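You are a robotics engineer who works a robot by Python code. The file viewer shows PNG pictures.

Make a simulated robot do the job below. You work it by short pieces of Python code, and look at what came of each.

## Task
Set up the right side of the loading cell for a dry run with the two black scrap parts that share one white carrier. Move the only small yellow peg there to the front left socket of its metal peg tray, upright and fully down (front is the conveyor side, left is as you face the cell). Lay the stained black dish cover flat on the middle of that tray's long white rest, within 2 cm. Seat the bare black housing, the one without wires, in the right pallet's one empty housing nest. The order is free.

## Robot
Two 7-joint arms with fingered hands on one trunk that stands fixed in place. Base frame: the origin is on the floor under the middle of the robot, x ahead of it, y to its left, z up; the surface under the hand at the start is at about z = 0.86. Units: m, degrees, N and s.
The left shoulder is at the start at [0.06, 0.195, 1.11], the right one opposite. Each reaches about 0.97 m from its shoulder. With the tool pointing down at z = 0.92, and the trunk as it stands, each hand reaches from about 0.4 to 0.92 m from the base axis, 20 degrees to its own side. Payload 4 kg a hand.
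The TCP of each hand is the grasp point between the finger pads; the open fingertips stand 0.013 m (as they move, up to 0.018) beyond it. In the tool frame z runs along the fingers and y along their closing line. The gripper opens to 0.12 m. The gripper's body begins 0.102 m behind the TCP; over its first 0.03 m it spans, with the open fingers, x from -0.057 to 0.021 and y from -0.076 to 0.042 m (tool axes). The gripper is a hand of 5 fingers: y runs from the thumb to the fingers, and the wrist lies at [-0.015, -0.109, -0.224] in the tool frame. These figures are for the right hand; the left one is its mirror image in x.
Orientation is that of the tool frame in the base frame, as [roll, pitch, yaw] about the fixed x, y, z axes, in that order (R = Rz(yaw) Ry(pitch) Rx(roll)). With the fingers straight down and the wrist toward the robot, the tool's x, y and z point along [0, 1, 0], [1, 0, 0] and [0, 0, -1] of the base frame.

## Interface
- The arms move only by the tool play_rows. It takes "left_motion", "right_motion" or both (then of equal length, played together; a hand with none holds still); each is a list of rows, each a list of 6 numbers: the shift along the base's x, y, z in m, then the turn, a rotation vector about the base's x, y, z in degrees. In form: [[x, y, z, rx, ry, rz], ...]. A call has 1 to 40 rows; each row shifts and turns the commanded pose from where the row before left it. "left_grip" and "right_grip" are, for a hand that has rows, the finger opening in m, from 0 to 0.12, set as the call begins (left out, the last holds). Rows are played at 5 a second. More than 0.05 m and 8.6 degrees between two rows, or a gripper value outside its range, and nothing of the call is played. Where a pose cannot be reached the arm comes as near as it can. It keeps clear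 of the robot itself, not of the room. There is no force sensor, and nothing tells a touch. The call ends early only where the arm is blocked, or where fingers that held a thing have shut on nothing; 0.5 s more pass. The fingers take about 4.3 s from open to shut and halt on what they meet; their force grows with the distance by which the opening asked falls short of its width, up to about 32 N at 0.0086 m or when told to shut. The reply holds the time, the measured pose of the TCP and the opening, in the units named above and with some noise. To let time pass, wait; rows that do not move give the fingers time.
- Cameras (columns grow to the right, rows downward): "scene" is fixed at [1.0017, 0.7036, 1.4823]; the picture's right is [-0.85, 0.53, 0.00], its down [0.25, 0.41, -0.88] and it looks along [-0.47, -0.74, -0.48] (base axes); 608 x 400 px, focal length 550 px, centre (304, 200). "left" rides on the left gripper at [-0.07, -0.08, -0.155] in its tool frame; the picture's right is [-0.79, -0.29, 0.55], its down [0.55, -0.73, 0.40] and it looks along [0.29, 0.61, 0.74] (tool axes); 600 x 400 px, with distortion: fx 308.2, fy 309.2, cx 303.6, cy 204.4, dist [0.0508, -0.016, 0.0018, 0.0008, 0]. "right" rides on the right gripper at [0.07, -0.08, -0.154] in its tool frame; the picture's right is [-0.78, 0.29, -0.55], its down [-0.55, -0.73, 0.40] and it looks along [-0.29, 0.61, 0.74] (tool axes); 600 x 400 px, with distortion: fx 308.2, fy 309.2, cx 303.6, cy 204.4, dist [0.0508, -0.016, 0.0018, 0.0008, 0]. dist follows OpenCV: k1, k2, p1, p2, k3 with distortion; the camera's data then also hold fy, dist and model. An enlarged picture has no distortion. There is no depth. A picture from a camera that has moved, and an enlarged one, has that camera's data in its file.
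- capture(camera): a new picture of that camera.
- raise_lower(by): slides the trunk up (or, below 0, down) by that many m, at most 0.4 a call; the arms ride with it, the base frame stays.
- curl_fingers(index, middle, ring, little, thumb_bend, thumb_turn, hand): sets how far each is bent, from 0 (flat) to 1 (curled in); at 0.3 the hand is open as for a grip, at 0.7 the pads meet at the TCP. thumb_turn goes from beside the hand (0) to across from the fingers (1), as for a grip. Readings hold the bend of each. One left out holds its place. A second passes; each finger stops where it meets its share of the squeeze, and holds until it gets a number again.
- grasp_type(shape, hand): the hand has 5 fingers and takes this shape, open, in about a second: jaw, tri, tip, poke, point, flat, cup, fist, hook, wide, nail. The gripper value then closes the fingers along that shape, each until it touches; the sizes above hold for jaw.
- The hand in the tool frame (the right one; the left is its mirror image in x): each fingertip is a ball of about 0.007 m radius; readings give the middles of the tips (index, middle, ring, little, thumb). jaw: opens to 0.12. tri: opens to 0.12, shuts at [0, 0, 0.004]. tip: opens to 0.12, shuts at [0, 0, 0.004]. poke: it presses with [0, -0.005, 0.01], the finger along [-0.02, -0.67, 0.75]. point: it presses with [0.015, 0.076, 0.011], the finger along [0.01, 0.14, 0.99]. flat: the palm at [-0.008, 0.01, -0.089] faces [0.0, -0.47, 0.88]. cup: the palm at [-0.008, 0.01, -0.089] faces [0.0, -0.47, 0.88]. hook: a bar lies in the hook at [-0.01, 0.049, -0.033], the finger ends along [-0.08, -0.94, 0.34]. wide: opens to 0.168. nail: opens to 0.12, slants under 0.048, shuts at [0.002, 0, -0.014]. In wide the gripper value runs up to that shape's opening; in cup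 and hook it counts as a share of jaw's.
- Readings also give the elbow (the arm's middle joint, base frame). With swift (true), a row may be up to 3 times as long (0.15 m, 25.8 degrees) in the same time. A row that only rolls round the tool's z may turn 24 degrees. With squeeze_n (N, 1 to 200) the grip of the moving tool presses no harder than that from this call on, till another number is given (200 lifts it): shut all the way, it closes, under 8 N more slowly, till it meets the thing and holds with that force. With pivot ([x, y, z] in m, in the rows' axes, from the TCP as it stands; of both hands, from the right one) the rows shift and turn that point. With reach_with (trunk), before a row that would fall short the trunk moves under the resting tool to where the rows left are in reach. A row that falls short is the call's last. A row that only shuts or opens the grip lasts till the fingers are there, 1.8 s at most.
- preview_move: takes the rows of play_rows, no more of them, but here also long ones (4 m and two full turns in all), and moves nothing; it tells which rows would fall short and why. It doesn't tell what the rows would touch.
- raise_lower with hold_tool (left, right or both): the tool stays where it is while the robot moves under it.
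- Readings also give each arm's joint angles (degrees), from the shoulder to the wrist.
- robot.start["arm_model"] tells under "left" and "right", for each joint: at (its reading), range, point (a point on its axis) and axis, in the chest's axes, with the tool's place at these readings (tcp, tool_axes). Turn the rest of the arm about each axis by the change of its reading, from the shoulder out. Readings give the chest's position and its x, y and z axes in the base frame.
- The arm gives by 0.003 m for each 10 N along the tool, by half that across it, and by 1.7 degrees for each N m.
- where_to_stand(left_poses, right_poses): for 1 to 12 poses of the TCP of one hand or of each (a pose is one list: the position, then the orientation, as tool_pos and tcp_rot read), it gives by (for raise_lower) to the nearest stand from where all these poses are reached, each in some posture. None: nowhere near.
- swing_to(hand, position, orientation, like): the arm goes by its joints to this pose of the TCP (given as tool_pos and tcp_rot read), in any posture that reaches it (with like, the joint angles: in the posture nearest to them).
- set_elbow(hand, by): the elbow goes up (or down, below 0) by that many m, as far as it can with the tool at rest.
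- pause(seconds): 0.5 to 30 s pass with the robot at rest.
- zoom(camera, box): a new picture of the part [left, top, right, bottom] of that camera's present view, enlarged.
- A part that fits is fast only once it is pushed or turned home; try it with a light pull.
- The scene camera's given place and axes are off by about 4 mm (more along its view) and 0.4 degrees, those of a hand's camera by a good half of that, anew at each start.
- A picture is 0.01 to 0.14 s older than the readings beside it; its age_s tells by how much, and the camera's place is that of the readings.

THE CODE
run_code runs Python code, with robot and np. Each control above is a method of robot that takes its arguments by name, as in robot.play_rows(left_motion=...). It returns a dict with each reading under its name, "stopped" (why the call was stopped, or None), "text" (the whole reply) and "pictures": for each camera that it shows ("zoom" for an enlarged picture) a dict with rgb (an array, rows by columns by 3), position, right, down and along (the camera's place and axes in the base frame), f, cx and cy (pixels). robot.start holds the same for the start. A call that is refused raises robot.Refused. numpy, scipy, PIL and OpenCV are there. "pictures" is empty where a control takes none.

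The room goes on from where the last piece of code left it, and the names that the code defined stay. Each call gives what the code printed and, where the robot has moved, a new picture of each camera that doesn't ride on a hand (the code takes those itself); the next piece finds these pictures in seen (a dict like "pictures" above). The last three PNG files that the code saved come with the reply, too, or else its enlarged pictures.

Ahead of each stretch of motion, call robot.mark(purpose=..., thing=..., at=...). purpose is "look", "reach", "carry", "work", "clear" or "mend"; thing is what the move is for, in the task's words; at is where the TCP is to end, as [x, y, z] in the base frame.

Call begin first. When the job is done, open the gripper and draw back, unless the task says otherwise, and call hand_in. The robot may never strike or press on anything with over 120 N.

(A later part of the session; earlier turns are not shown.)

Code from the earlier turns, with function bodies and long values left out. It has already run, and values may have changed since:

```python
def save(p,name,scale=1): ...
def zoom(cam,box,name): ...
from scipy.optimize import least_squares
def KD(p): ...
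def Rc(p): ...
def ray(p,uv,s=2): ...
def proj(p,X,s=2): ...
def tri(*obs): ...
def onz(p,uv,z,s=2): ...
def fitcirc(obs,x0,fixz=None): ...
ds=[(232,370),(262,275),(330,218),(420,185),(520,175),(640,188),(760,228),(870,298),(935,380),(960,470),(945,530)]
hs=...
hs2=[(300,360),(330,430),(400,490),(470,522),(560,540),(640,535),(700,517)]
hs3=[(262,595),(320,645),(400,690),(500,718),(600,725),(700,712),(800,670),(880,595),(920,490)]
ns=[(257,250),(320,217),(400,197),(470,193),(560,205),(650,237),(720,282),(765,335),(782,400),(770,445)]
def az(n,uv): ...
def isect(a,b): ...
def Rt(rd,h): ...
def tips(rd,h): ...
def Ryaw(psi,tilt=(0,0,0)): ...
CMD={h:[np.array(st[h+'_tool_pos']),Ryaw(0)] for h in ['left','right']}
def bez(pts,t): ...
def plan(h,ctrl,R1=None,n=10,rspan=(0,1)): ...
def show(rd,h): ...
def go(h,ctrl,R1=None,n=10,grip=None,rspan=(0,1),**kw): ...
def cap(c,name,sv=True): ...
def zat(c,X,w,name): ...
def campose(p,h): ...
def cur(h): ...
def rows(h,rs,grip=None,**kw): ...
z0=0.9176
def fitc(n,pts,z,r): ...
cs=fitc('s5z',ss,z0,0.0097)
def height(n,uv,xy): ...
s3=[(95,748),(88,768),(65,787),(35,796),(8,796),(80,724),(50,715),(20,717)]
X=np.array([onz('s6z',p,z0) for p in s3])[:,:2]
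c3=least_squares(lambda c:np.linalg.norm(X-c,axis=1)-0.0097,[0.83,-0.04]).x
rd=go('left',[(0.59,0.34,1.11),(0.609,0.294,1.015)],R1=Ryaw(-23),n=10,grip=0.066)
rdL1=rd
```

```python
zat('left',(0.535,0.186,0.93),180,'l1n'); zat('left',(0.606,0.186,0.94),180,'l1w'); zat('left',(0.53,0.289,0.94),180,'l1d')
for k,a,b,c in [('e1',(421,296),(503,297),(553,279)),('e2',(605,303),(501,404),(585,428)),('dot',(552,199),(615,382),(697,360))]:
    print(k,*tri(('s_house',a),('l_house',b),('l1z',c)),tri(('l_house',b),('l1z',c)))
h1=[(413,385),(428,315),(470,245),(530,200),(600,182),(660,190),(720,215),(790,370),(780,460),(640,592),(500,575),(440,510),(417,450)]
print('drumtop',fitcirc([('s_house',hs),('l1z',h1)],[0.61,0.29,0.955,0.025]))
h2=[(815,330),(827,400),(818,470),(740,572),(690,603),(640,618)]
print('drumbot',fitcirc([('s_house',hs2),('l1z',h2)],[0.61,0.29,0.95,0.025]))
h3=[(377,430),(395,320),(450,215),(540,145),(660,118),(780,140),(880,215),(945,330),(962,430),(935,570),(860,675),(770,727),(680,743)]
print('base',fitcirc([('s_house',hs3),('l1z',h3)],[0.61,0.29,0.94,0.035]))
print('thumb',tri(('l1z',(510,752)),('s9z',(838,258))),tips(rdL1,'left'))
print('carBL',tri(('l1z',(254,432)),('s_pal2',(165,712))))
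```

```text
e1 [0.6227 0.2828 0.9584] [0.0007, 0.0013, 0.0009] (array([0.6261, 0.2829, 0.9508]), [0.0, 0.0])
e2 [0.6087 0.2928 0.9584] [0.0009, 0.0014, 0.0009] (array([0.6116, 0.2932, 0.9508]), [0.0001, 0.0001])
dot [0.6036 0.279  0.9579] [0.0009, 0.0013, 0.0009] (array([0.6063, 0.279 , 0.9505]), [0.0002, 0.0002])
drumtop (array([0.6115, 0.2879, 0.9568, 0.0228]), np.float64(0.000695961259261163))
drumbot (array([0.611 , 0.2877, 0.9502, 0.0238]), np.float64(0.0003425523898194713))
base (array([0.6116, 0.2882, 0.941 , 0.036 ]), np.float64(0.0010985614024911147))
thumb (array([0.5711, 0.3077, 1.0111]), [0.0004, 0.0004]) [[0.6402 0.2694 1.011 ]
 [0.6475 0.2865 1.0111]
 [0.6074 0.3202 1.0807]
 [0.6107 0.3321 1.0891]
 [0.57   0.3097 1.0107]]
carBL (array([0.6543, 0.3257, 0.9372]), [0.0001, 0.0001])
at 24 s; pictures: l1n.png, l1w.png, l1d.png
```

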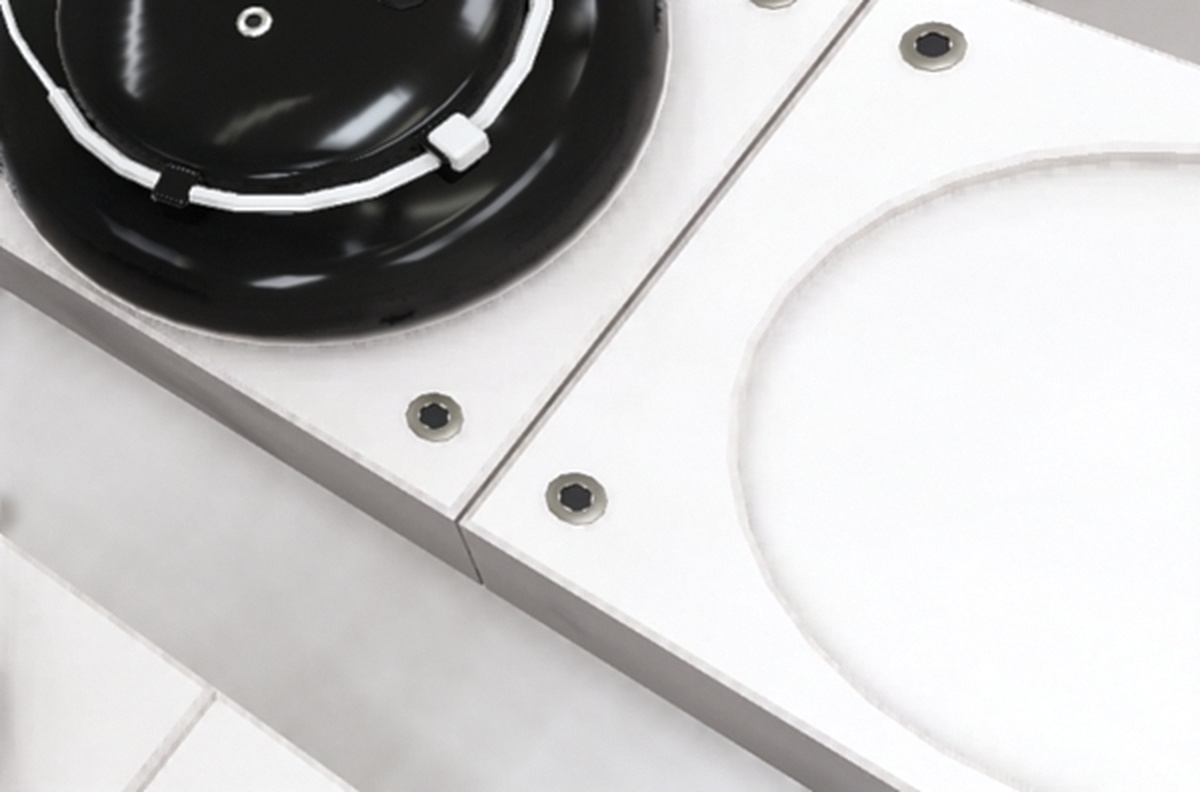

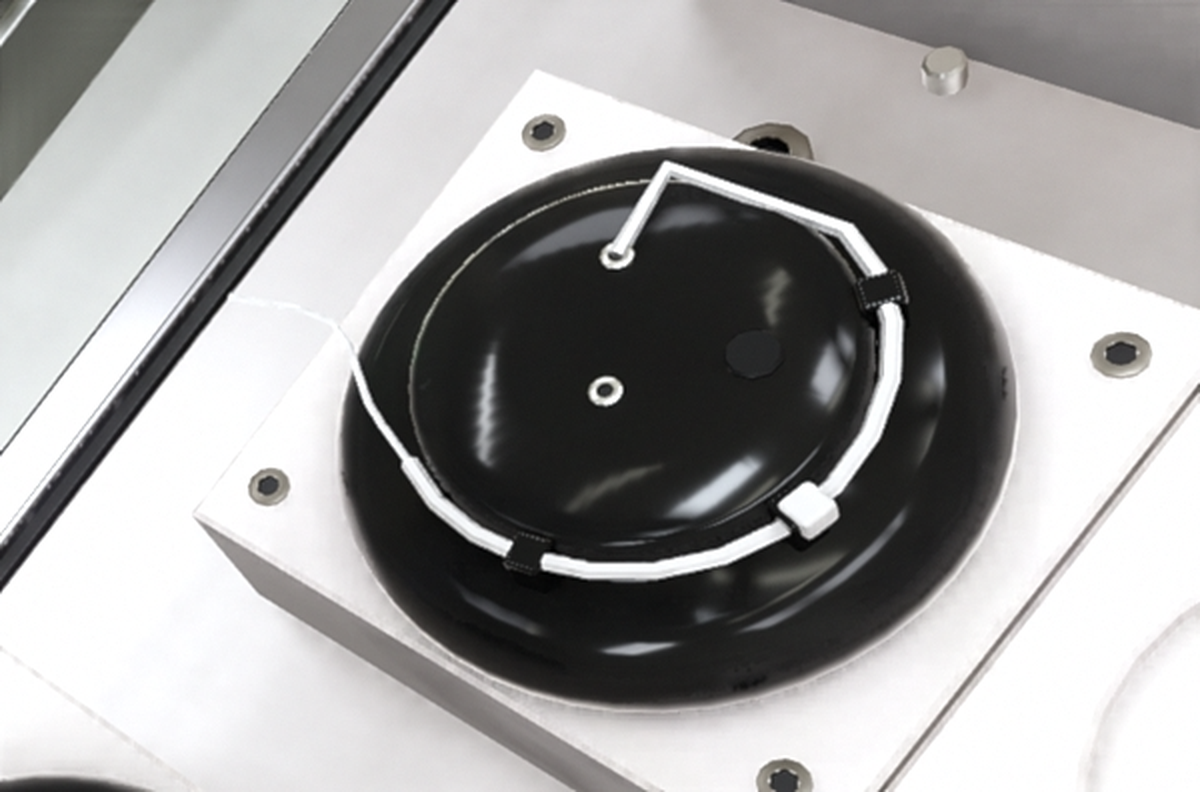

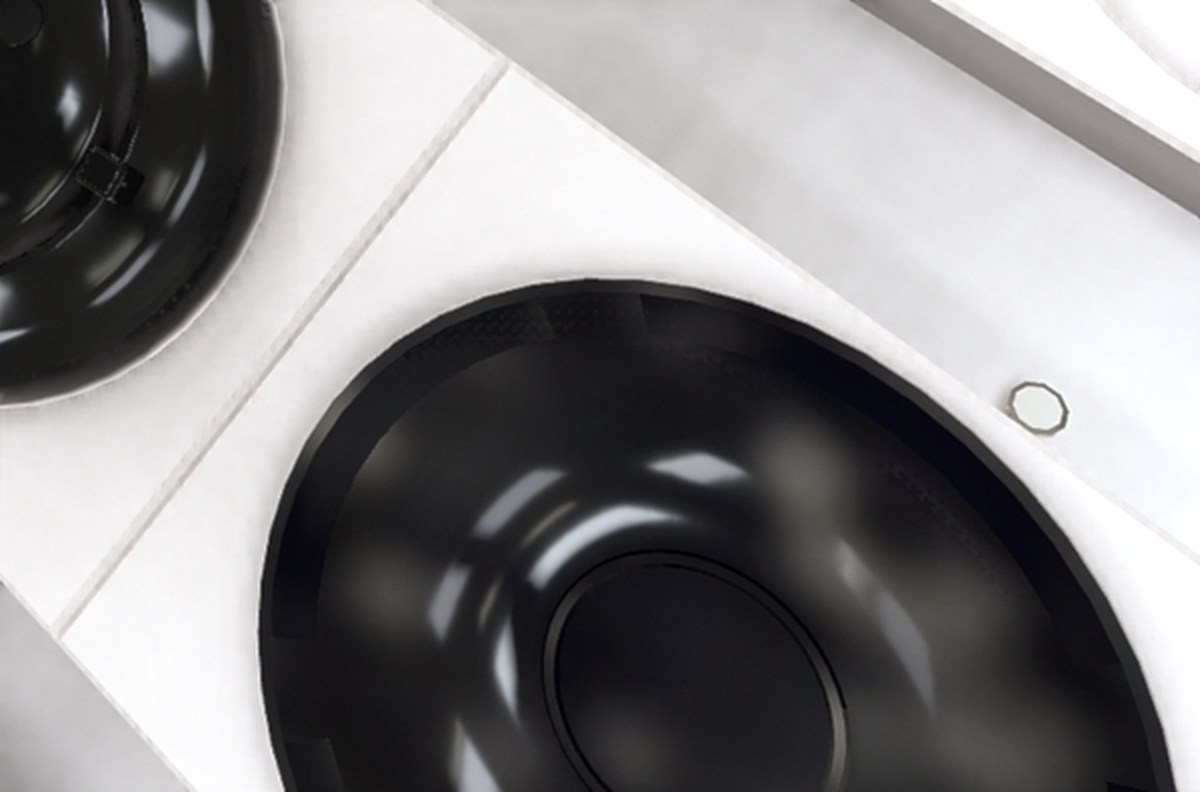

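```python
for k,a,b in [('nestBL',('s_nest',(411,615)),('l1n',(577,497))),('wFL',('s_nest',(299,665)),('l1n',(434,416))),('wBR',('s_pal1',(505,605)),('l1w',(544,131))),('lineL',('s_house',(1158,522)),('l1d',(57,638))),('lineR',('s_house',(633,56)),('l1d',(503,62)))]:
    print(k,*tri(a,b))
d1=[(259,630),(275,510),(320,420),(400,340),(500,292),(600,278),(720,295),(850,345),(960,420),(1060,525),(1130,640),(1170,760),(275,760)]
print('dish',fitcirc([('s_dish',ds),('l1d',d1)],[0.52,0.29,0.945,0.035]))
CMD['left'][0]=np.array([0.6078,0.2937,1.0162])
rd=go('left',[(0.6108,0.289,0.995),(0.6108,0.289,0.9608)],n=6,grip=0.06); rdL2=rd
print(cur('left')[0])
zat('left',(0.612,0.2895,0.955),210,'l2z'); zat('scene',(0.60,0.29,0.96),105,'s10z')
```

```text
nestBL [0.5546 0.212  0.9297] [0.0004, 0.0004]
wFL [0.5696 0.2121 0.9299] [0.0004, 0.0004]
wBR [0.6393 0.1543 0.9297] [0.0001, 0.0001]
lineL [0.5678 0.3256 0.9379] [0.0006, 0.0006]
lineR [0.5681 0.2502 0.9378] [0.0004, 0.0004]
dish (array([0.525 , 0.2875, 0.9416, 0.0351]), np.float64(0.0006321895343312442))
t 25.8 stopped None
  tool_pos [0.6116, 0.2885, 0.9604]
  tcp_rot [-180.0, 0.2, 67.0]
  gripper_width 0.0599
  shape tri
  bend [0.5, 0.5, 0.95, 0.96, 0.5, 1.0]
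  fingertips [[-0.0099, 0.0369, 0.0052], [0.0094, 0.0371, 0.0055], [0.0243, -0.0101, -0.0649], [0.0365, -0.0117, -0.0733], [-0.0001, -0.038, 0.0035]]
  joint angles [12.6, 21.4, 7.5, 108.2, -7.2, 17.0, -29.3]
  elbow [0.2213, 0.3313, 1.3922]
  chest [0.0018, -0.0006, 1.1095] cmd [0.6108 0.289  0.9608]
[0.6116 0.2891 0.961 ]
at 26 s; pictures: scene, l2z.png, s10z.png
```

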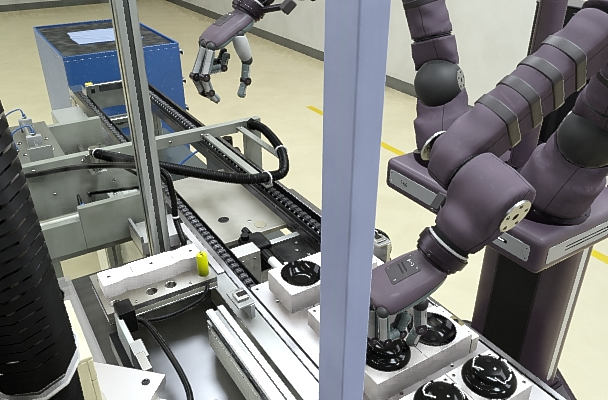

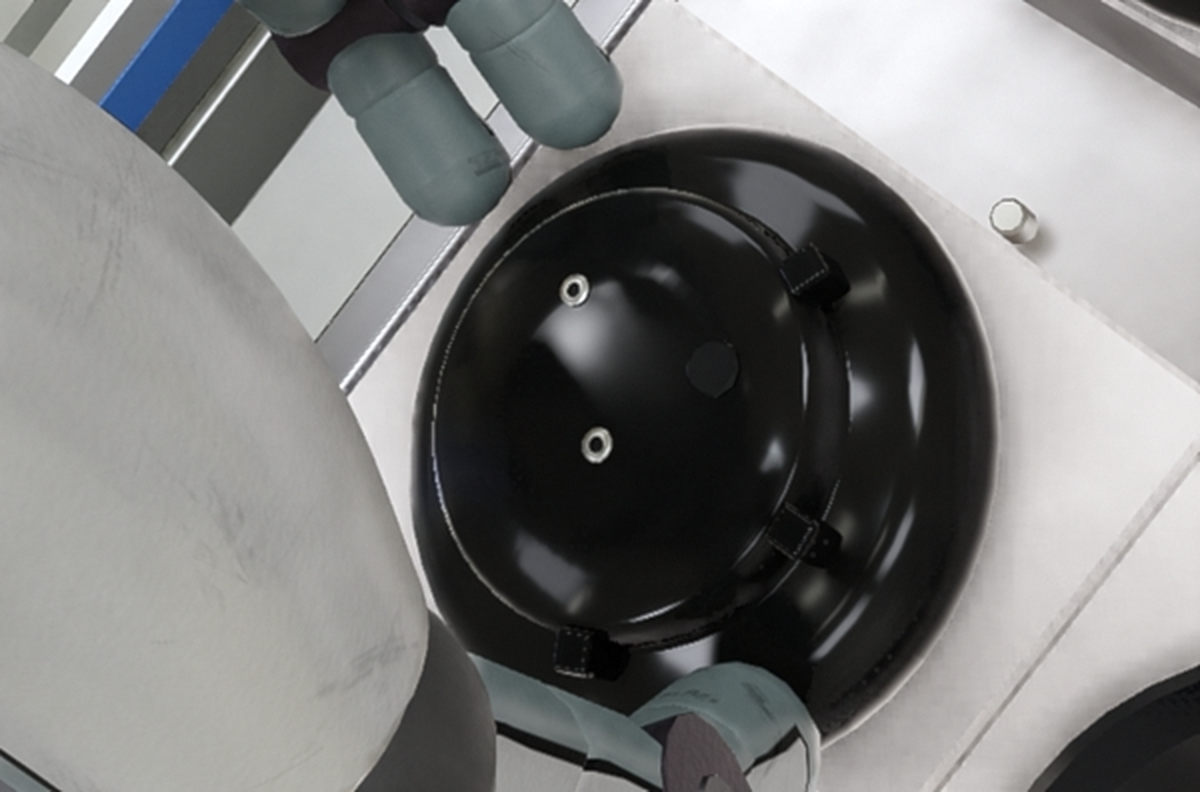

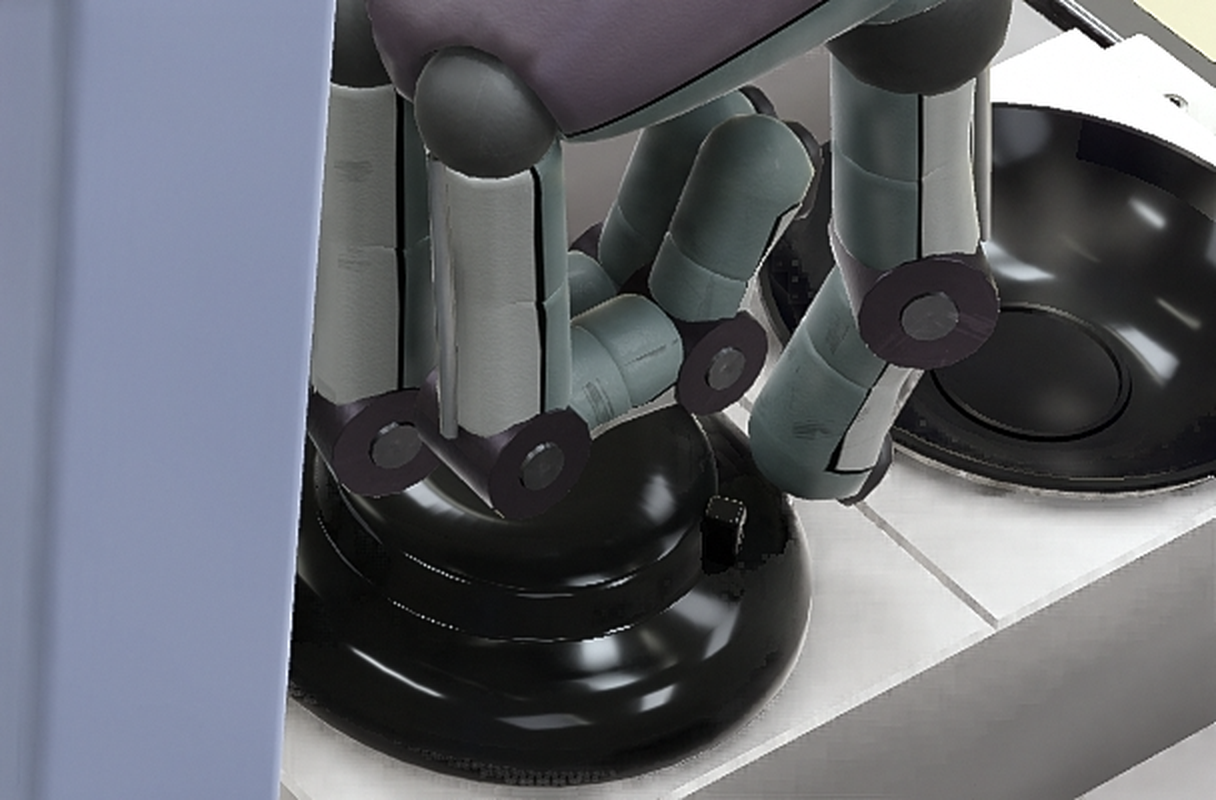

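```python
for k,a,c in [('e1',(421,296),(574,290)),('e2',(605,303),(597,445)),('dot',(552,199),(712,368))]:
    print(k,*tri(('s_house',a),('l2z',c)))
h1=[(433,420),(450,330),(490,265),(560,208),(640,187),(700,197),(805,400),(795,470),(660,612),(520,612),(465,550),(440,490)]
print('drumtop',fitcirc([('s_house',hs),('l2z',h1)],[0.61,0.29,0.955,0.025]))
print('thumb',tri(('l2z',(745,733)),('s10z',(818,432))))
T=tips(rdL2,'left'); print(T); print(proj('l2z',T))
for uv,i in [((566,94),0),((454,168),1),((745,733),4)]:
    o,d=ray('l2z',uv); print(o+d*((T[i]-o)@d), onz('l2z',uv,0.955))
```

```text
e1 [0.622  0.2823 0.9581] [0.0007, 0.0007]
e2 [0.608  0.2921 0.9581] [0.0008, 0.0008]
dot [0.6031 0.2783 0.9576] [0.0007, 0.0007]
drumtop (array([0.6112, 0.2881, 0.9567, 0.0228]), np.float64(0.0012558691309980524))
thumb (array([0.5776, 0.3022, 0.9551]), [0.0002, 0.0002])
[[0.6417 0.265  0.9552]
 [0.6494 0.2826 0.9549]
 [0.6119 0.315  1.0252]
 [0.6152 0.3269 1.0336]
 [0.5766 0.3032 0.9569]]
[[ 577.2341   76.9672]
 [ 450.6831  162.4913]
 [ -60.5346  454.8424]
 [-259.169   528.4791]
 [ 736.8456  750.7362]]
[0.6415 0.2673 0.9552] [0.6417 0.2673 0.955 ]
[0.6488 0.2829 0.9544] [0.6484 0.2828 0.955 ]
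[0.5771 0.3016 0.9567] [0.5778 0.3021 0.955 ]
at 26 s; pictures: none, as the robot has not moved
```

```python
rd=rows('left',[[0,-0.0004,-0.0012,0,0,0]]+[[0]*6]*5,grip=0.0,squeeze_n=12); rdL3=rd
print(cur('left')[0])
zat('left',(0.612,0.2895,0.955),210,'l3z'); zat('scene',(0.60,0.29,0.96),105,'s11z')
```

```text
t 27.2 stopped None
  tool_pos [0.6109, 0.2881, 0.9598]
  tcp_rot [179.9, 0.1, 67.0]
  gripper_width 0.048
  shape tri
  bend [0.55, 0.55, 0.98, 0.99, 0.54, 1.0]
  fingertips [[-0.0091, 0.0288, 0.0048], [0.0092, 0.0297, 0.0033], [0.0239, -0.0092, -0.071], [0.0369, -0.0096, -0.0782], [-0.0002, -0.0325, 0.0035]]
  joint angles [12.7, 21.3, 7.6, 108.4, -7.1, 16.8, -29.4]
  elbow [0.2219, 0.3361, 1.3936]
  chest [0.0017, -0.0008, 1.1095] cmd [0.6108 0.2886 0.9596]
[0.6117 0.2877 0.9615]
at 27 s; pictures: scene, l3z.png, s11z.png
```

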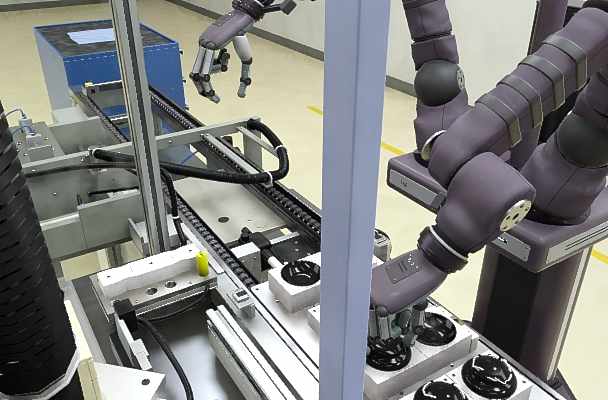

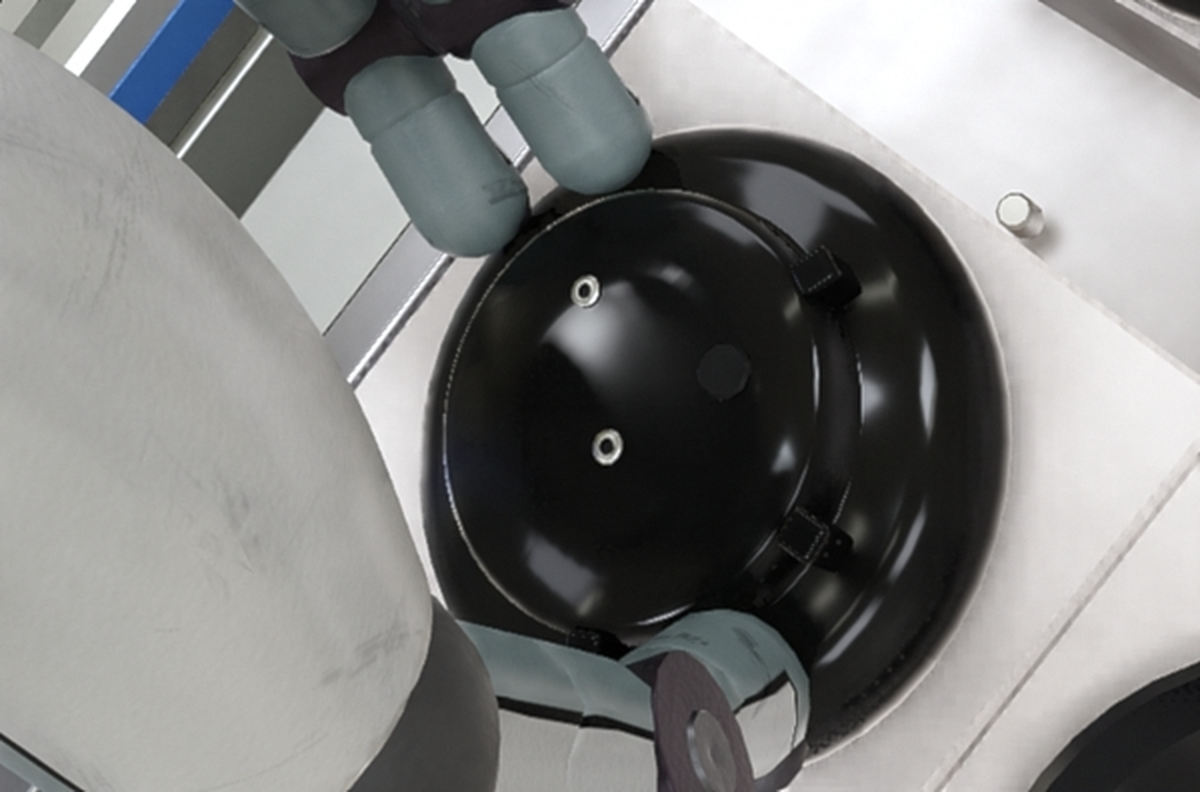

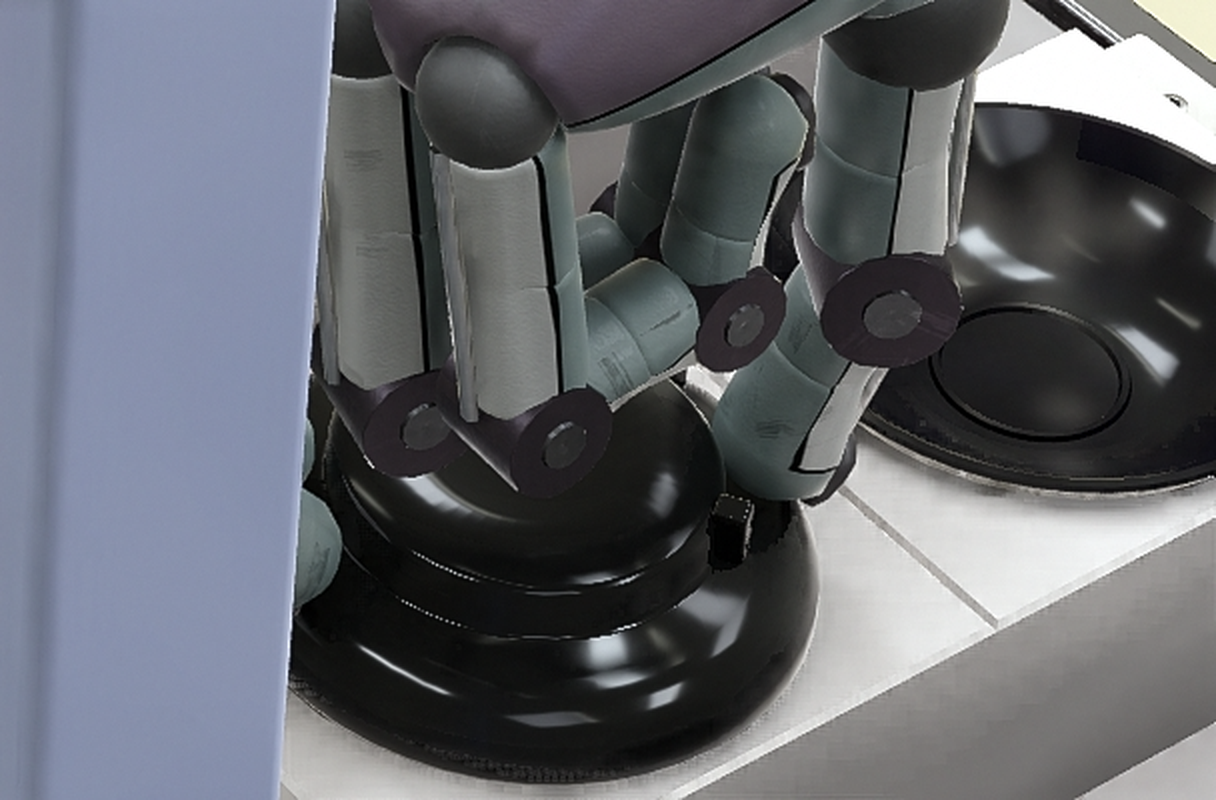

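```python
robot.mark(purpose='carry',thing='bare black housing',at=[0.5205,0.1835,0.952])
rd=rows('left',[[0,0,d,0,0,0] for d in [0.001,0.0015,0.003,0.005,0.006,0.0055]]); rdL4=rd
print(cur('left')[0])
zat('left',(0.612,0.2895,0.975),210,'l4z'); zat('scene',(0.60,0.29,0.96),105,'s12z')
```

```text
t 29.0 stopped None
  tool_pos [0.6106, 0.2897, 0.981]
  tcp_rot [-179.9, 0.2, 67.1]
  gripper_width 0.0408
  shape tri
  bend [0.57, 0.58, 1.0, 1.0, 0.56, 1.0]
  fingertips [[-0.0087, 0.0257, 0.0052], [0.0082, 0.0261, 0.0033], [0.0239, -0.0059, -0.0755], [0.0371, -0.0064, -0.0829], [0.0002, -0.0302, 0.0033]]
  joint angles [11.8, 19.4, 7.5, 107.5, -7.3, 19.6, -28.3]
  elbow [0.2085, 0.3295, 1.4012]
  chest [0.0018, -0.0006, 1.1095] cmd [0.6108 0.2886 0.9816]
[0.6123 0.2886 0.9826]
at 29 s; pictures: scene, l4z.png, s12z.png
```

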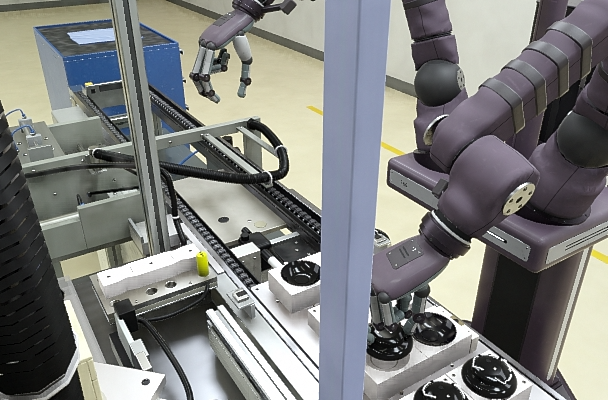

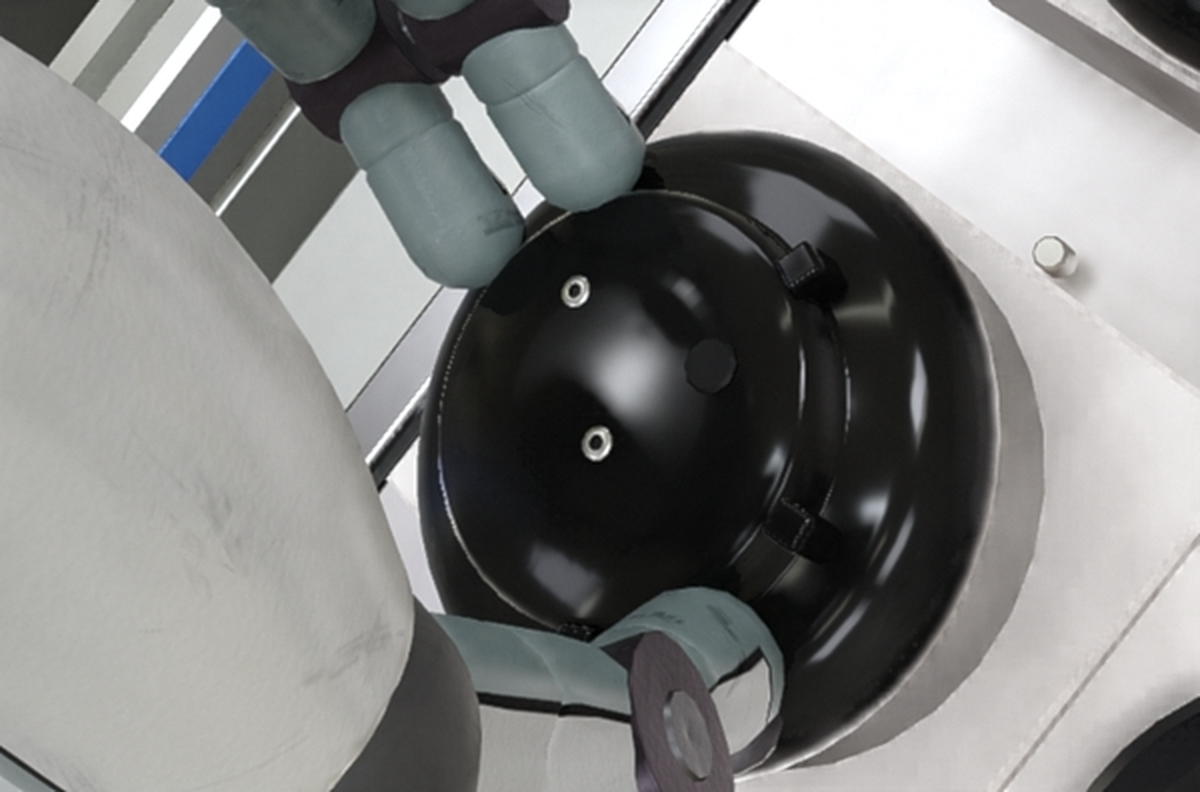

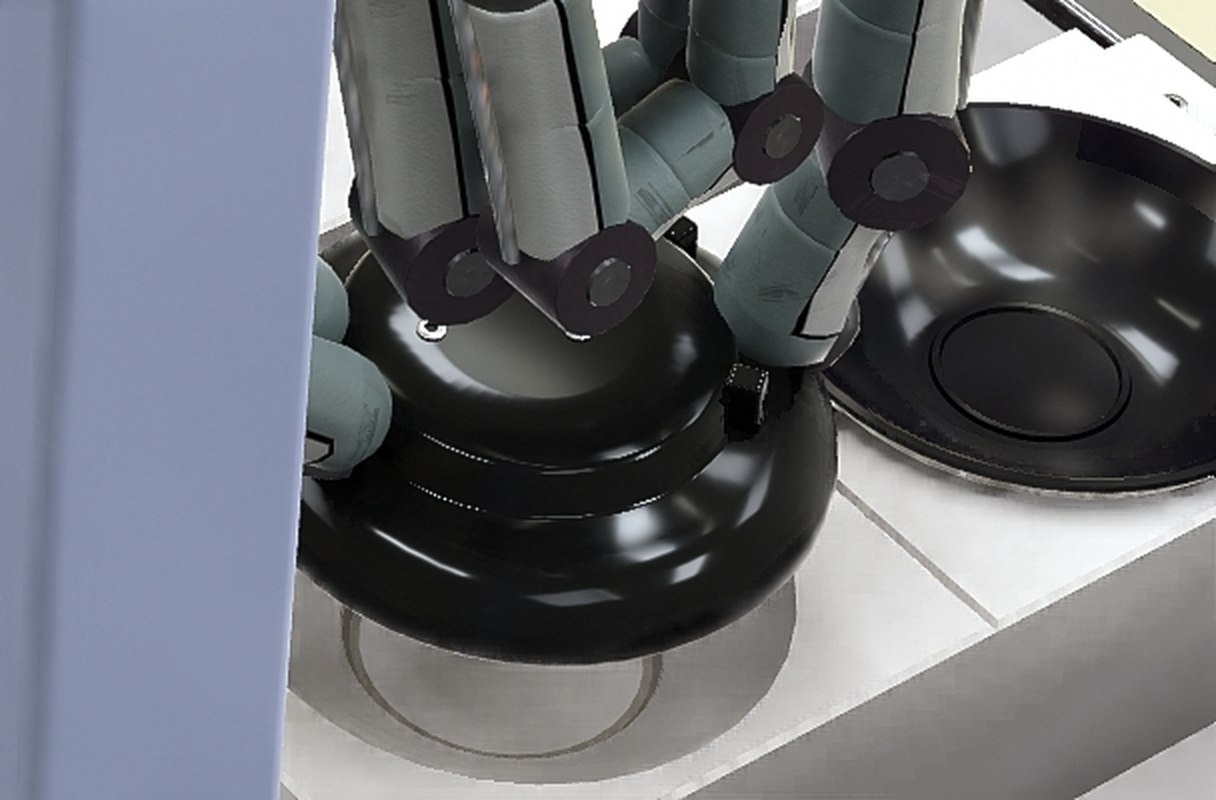

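```python
for k,a,c in [('e1',(431,329),(575,291)),('e2',(577,329),(597,443)),('clip',(746,378),(578,645))]:
    print(k,*tri(('s12z',a),('l4z',c)))
print('thumb',tri(('l4z',(705,660)),('s12z',(785,298))),'mid',tri(('l4z',(467,231)),('s12z',(330,410))))
h4=[(439,420),(452,345),(490,275),(560,215),(650,189),(720,205),(803,380),(795,460),(745,550),(520,606),(468,548),(445,490)]
s4=[(425,433),(490,462),(560,472),(640,460),(700,425),(733,350),(700,265),(350,280)]
print('drumtop',fitcirc([('s12z',s4),('l4z',h4)],[0.61,0.29,0.975,0.025]))
b4=[(419,470),(435,360),(560,195),(660,140),(740,130),(830,153),(910,210),(970,295),(998,420),(980,550),(920,670),(840,742)]
sb4=[(298,560),(350,605),(440,648),(560,666),(660,655),(750,618),(810,555),(838,470),(825,380)]
print('base',fitcirc([('s12z',sb4),('l4z',b4)],[0.61,0.29,0.96,0.035]))
nl=[(1150,152),(1060,157),(960,181),(880,218),(815,267),(765,335),(741,420),(742,500),(775,590),(835,665),(900,718)]
print('nest',fitcirc([('s_nest',ns),('l1n',nl)],[0.52,0.184,0.929,0.031]))
```

```text
e1 [0.6219 0.2825 0.9771] [0.0003, 0.0003]
e2 [0.6078 0.2922 0.9777] [0.0004, 0.0004]
clip [0.5959 0.308  0.9768] [0.0003, 0.0003]
thumb (array([0.5838, 0.2998, 0.9772]), [0.0005, 0.0005]) mid (array([0.6396, 0.2864, 0.9763]), [0.0003, 0.0003])
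drumtop (array([0.6107, 0.2883, 0.9759, 0.0227]), np.float64(0.0009577296191838301))
base (array([0.6105, 0.2889, 0.9598, 0.0361]), np.float64(0.0012505109486401697))
nest (array([0.52  , 0.1837, 0.929 , 0.0311]), np.float64(0.0006721073197200854))
at 29 s; pictures: none, as the robot has not moved
```

```python
p0=CMD['left'][0].copy()
rd=go('left',[p0+[-0.07,-0.02,0.004],p0+[-0.0907,-0.1047,0.008],p0+[-0.0907,-0.1047,-0.020]],n=12); rdL5=rd
print(cur('left')[0])
zat('left',(0.52,0.184,0.945),255,'l5z'); zat('scene',(0.515,0.184,0.945),105,'s13z')
```

```text
t 31.9 stopped None
  tool_pos [0.5204, 0.1838, 0.9597]
  tcp_rot [-179.9, 0.2, 67.1]
  gripper_width 0.0402
  shape tri
  bend [0.57, 0.58, 1.0, 1.0, 0.56, 1.0]
  fingertips [[-0.0087, 0.0257, 0.0052], [0.0091, 0.0252, 0.0038], [0.0238, -0.0062, -0.0783], [0.0374, -0.0075, -0.0841], [-0.0012, -0.0308, 0.0046]]
  joint angles [-32.6, 13.5, -28.4, 134.4, -27.5, 0.7, 5.1]
  elbow [0.1641, 0.2651, 1.4405]
  chest [0.0015, -0.0009, 1.1095] cmd [0.5201 0.1839 0.9616]
[0.5207 0.1827 0.9608]
at 32 s; pictures: scene, l5z.png, s13z.png
```

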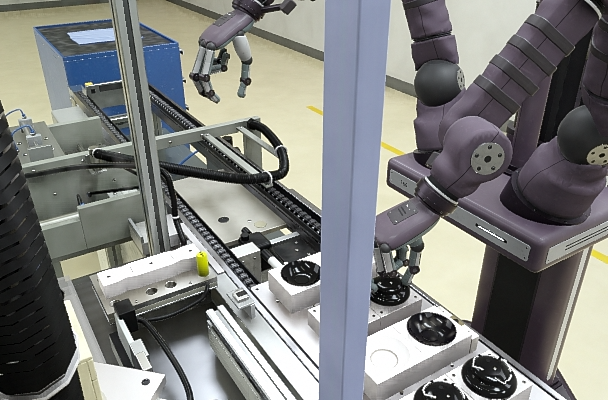

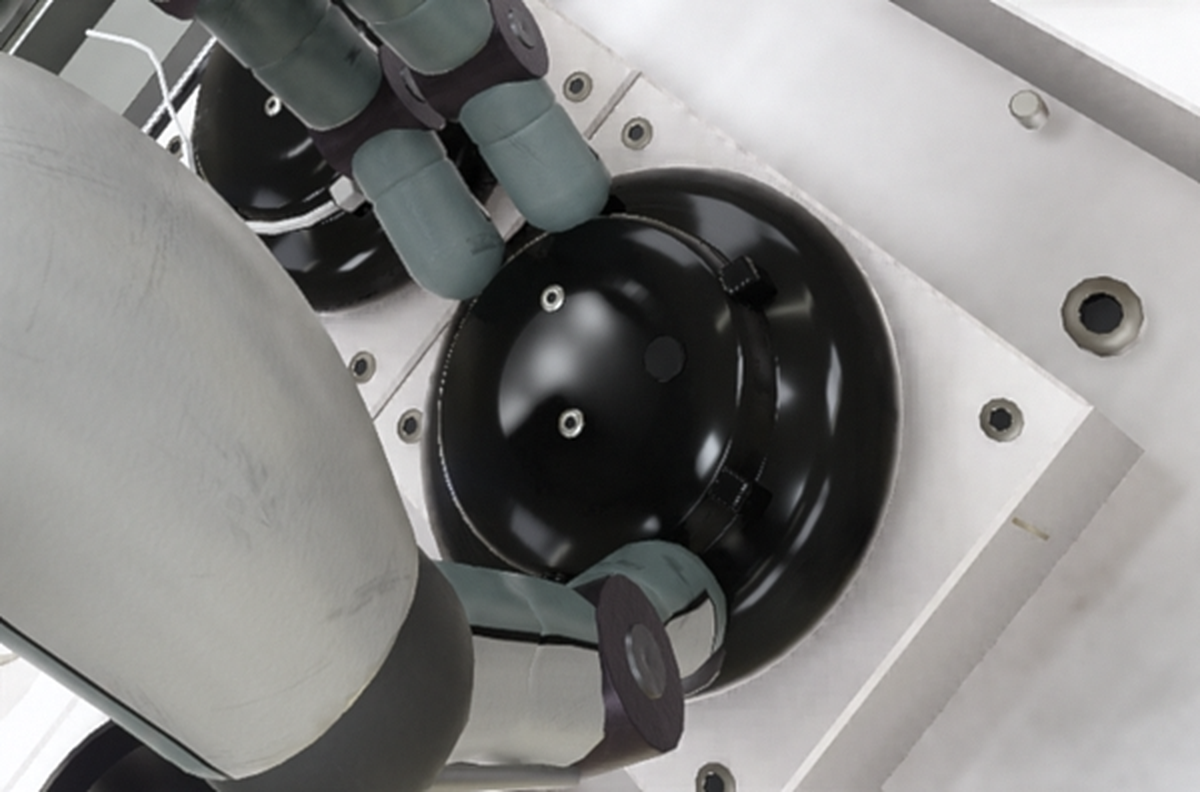

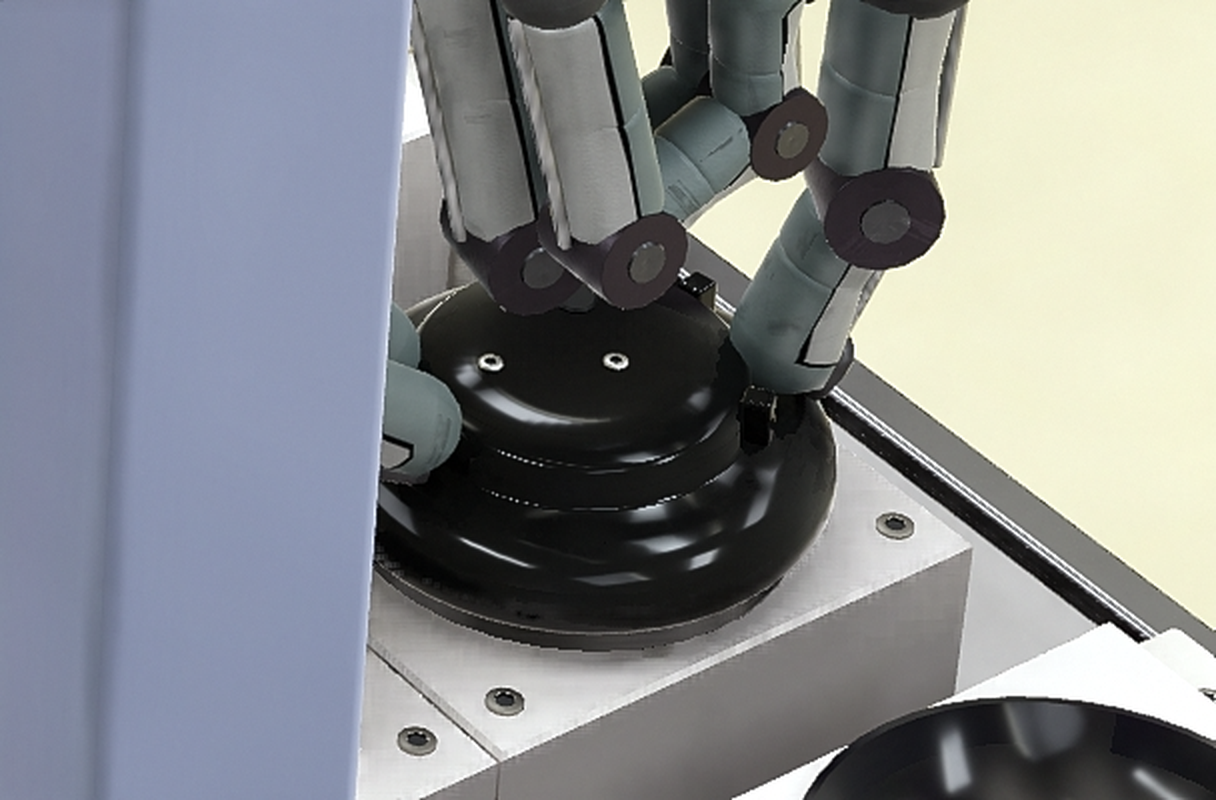

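```python
S={}
for k,a,b in [('BL',('s13z',(504,700)),(410,425)),('FL',('s13z',(895,524)),(714,783)),('FR',('s_nest',(564,122)),(1000,419)),('wFL',('s13z',(417,739)),(361,366))]:
    S[k],e=tri(a,('l5z',b)); print(k,S[k],e)
print('BR',onz('l5z',(636,132),S['BL'][2]))
print('centre',(S['BL']+S['FR'])/2)
for k,a,c in [('e1',(490,362),(552,297)),('e2',(616,361),(571,423))]: print(k,*tri(('s13z',a),('l5z',c)))
h5=[(440,410),(451,345),(480,288),(540,236),(615,214),(670,226),(741,380),(733,440),(692,512),(505,556),(463,508),(445,460)]
s5=[(495,452),(540,463),(600,468),(660,459),(715,428),(748,380),(720,315),(425,322),(470,284)]
print('drumtop',fitcirc([('s13z',s5),('l5z',h5)],[0.52,0.18,0.955,0.025]))
b5=[(423,440),(432,365),(620,176),(690,167),(770,188),(835,238),(880,305),(903,410),(888,510),(840,605),(770,668),(720,692)]
sb5=[(376,540),(420,585),(500,621),(600,635),(690,622),(765,587),(820,530),(837,470),(825,410)]
print('base',fitcirc([('s13z',sb5),('l5z',b5)],[0.52,0.18,0.94,0.035]))
```

```text
BL [0.5542 0.2112 0.9292] [0.0002, 0.0002]
FL [0.4842 0.2108 0.929 ] [0.0003, 0.0003]
FR [0.4843 0.153  0.9286] [0.0003, 0.0003]
wFL [0.5691 0.2112 0.9293] [0.0001, 0.0001]
BR [0.5542 0.1532 0.9292]
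centre [0.5192 0.1821 0.9289]
e1 [0.5309 0.1769 0.9538] [0.0002, 0.0002]
e2 [0.5166 0.1866 0.9544] [0.0003, 0.0003]
drumtop (array([0.5197, 0.1825, 0.9526, 0.0227]), np.float64(0.0011703723955002708))
base (array([0.5193, 0.1833, 0.9365, 0.0364]), np.float64(0.0016782369995183427))
at 32 s; pictures: none, as the robot has not moved
```

```python
rd=rows('left',[[-0.0001,-0.0007,-0.0008,-0.3,-0.7,0],[0,0,-0.0014,-0.2,-0.5,0],[0,0,-0.0016,0,0,0],[0,0,-0.0014,0,0,0],[0,0,-0.001,0,0,0]],pivot=[0,0,-0.03])
print(cur('left')[0])
zat('left',(0.52,0.184,0.94),255,'l6z'); zat('scene',(0.515,0.184,0.945),105,'s14z')
```

```text
t 33.4 stopped None
  tool_pos [0.5184, 0.182, 0.9546]
  tcp_rot [179.0, 0.0, 67.0]
  gripper_width 0.0402
  shape tri
  bend [0.57, 0.58, 1.0, 1.0, 0.56, 1.0]
  fingertips [[-0.0087, 0.0257, 0.0052], [0.0091, 0.0252, 0.0038], [0.0238, -0.0062, -0.0783], [0.0374, -0.0075, -0.0841], [-0.0004, -0.0311, 0.0044]]
  joint angles [-35.5, 14.5, -31.8, 135.4, -26.5, -2.3, 4.3]
  elbow [0.1702, 0.2605, 1.4402]
  chest [0.0015, -0.0009, 1.1095] cmd [0.52   0.1832 0.9554]
[0.5188 0.1839 0.9562]
at 33 s; pictures: scene, l6z.png, s14z.png
```

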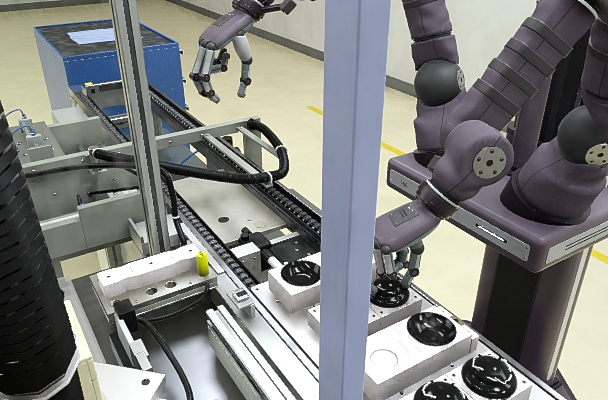

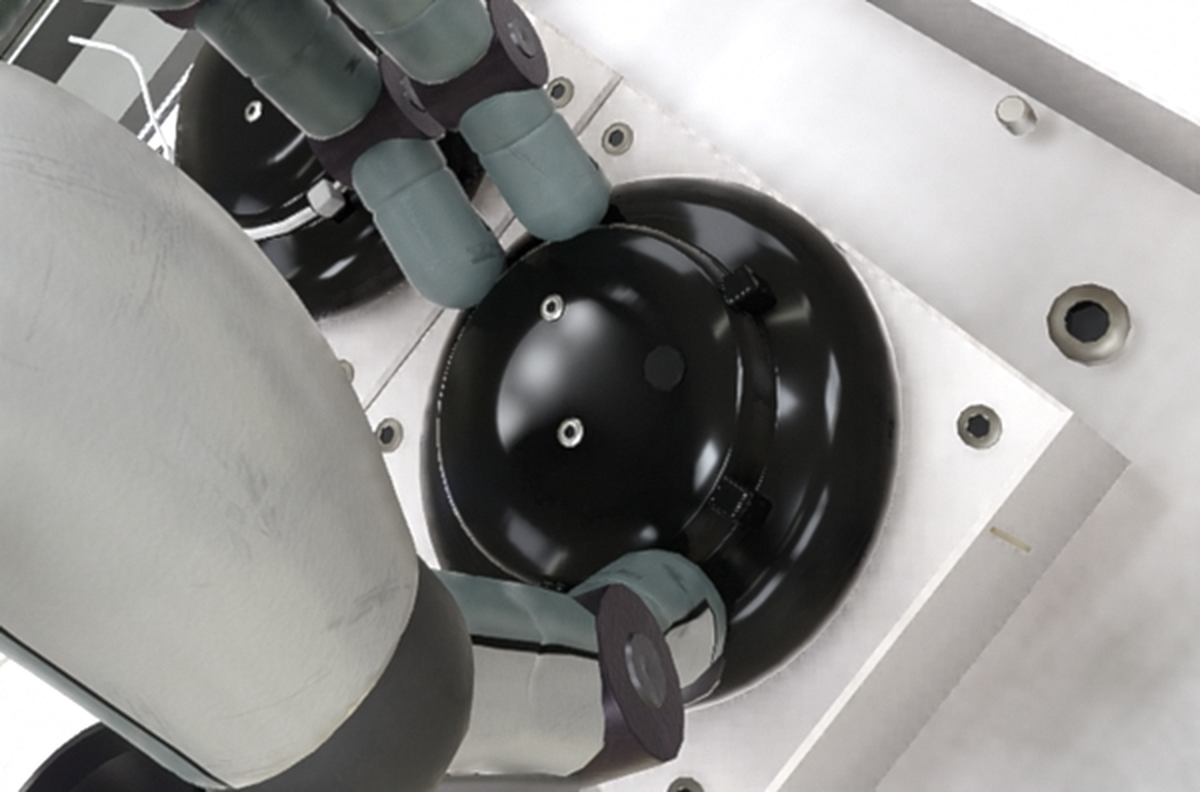

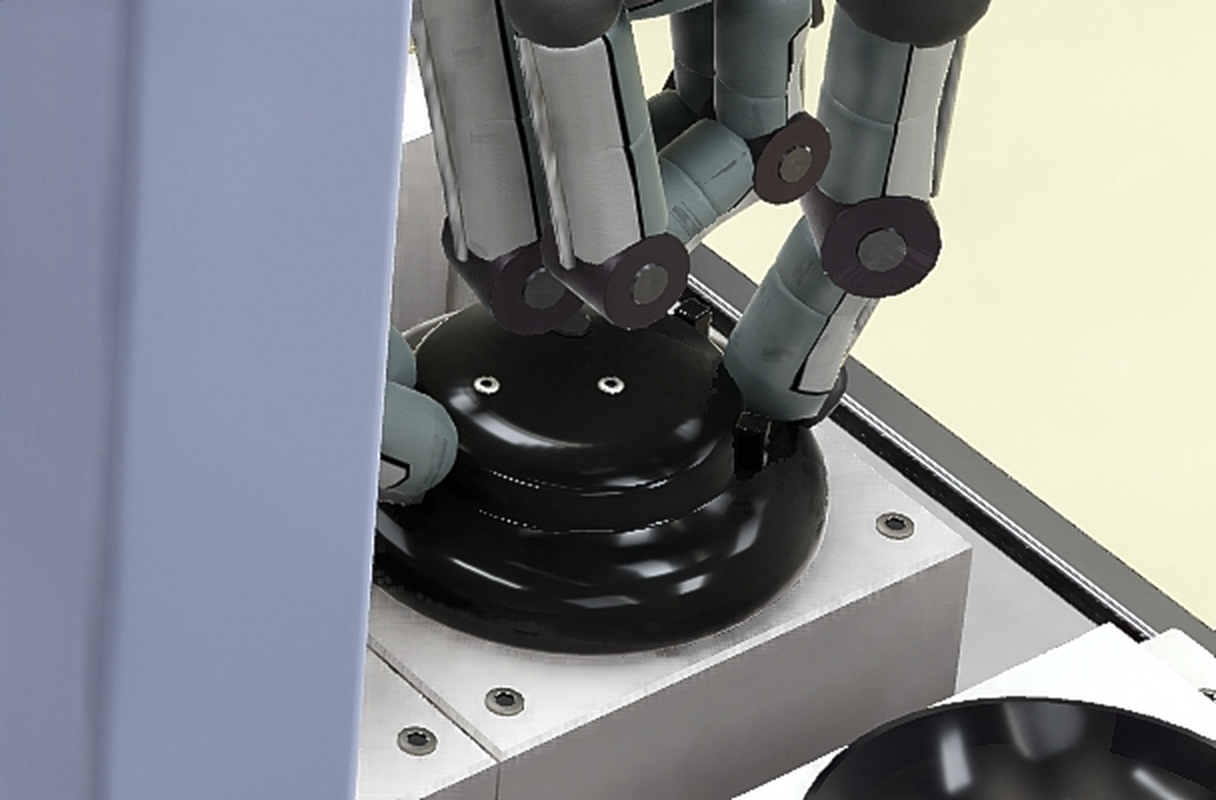

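```python
for k,a,b in [('BL',('s13z',(504,700)),(388,435)),('FR',('s_nest',(564,122)),(979,426))]:
    S[k],e=tri(a,('l6z',b)); print(k,S[k],e)
C=(S['BL']+S['FR'])/2; print('centre',C)
for k,a,c,off in [('e1',(486,384),(552,307),(-0.0108,0.0058,0)),('e2',(611,384),(571,432),(0.0032,-0.004,0)),('clip2',(692,307),(731,497),(0.0246,0.0036,0))]:
    X,e=tri(('s14z',a),('l6z',c)); print(k,X,e,X+off-C)
# seated wired housing relative to its screws, same method
a=tri(('s_pal2',(599,658)),('l_dish',(314,400)))[0]
print('wired e2',tri(('s_pal2',(837,620)),('l_dish',(240,751)))[0]-a-[-0.035,0.029,0],'e1',tri(('s_pal2',(763,623)),('l_dish',(234,618)))[0]-a-[-0.035,0.029,0])
```

```text
BL [0.554  0.2127 0.9296] [0.0014, 0.0014]
FR [0.484  0.1544 0.9288] [0.0015, 0.0015]
centre [0.519  0.1836 0.9292]
e1 [0.5302 0.1772 0.9493] [0.0014, 0.0014] [ 0.0004 -0.0006  0.0201]
e2 [0.5157 0.1868 0.9498] [0.0015, 0.0015] [-0.0001 -0.0008  0.0206]
clip2 [0.4938 0.1784 0.949 ] [0.0016, 0.0016] [-0.0006 -0.0015  0.0198]
wired e2 [-0.0033  0.0033  0.0195] e1 [ 0.0114 -0.005   0.0192]
at 33 s; pictures: none, as the robot has not moved
```

```python
robot.mark(purpose='work',thing='bare black housing',at=[0.519,0.183,0.953])
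rd=rows('left',[[0,0.0004,-0.0008,0,0,0],[0,0,-0.001,0,0,0]])
zat('left',(0.52,0.184,0.94),255,'l7z'); zat('scene',(0.515,0.184,0.945),105,'s15z')
```

```text
t 34.1 stopped None
  tool_pos [0.519, 0.1823, 0.9534]
  tcp_rot [178.8, 0.0, 66.9]
  gripper_width 0.0402
  shape tri
  bend [0.58, 0.58, 1.0, 1.0, 0.55, 1.0]
  fingertips [[-0.0081, 0.0245, 0.0054], [0.0091, 0.0252, 0.0038], [0.0238, -0.0062, -0.0783], [0.0374, -0.0075, -0.0841], [0.0008, -0.0319, 0.0042]]
  joint angles [-35.0, 14.5, -31.4, 135.5, -26.6, -2.6, 4.3]
  elbow [0.1692, 0.2594, 1.4403]
  chest [0.0013, -0.001, 1.1095] cmd [0.52   0.1836 0.9536]
at 34 s; pictures: scene, l7z.png, s15z.png
```

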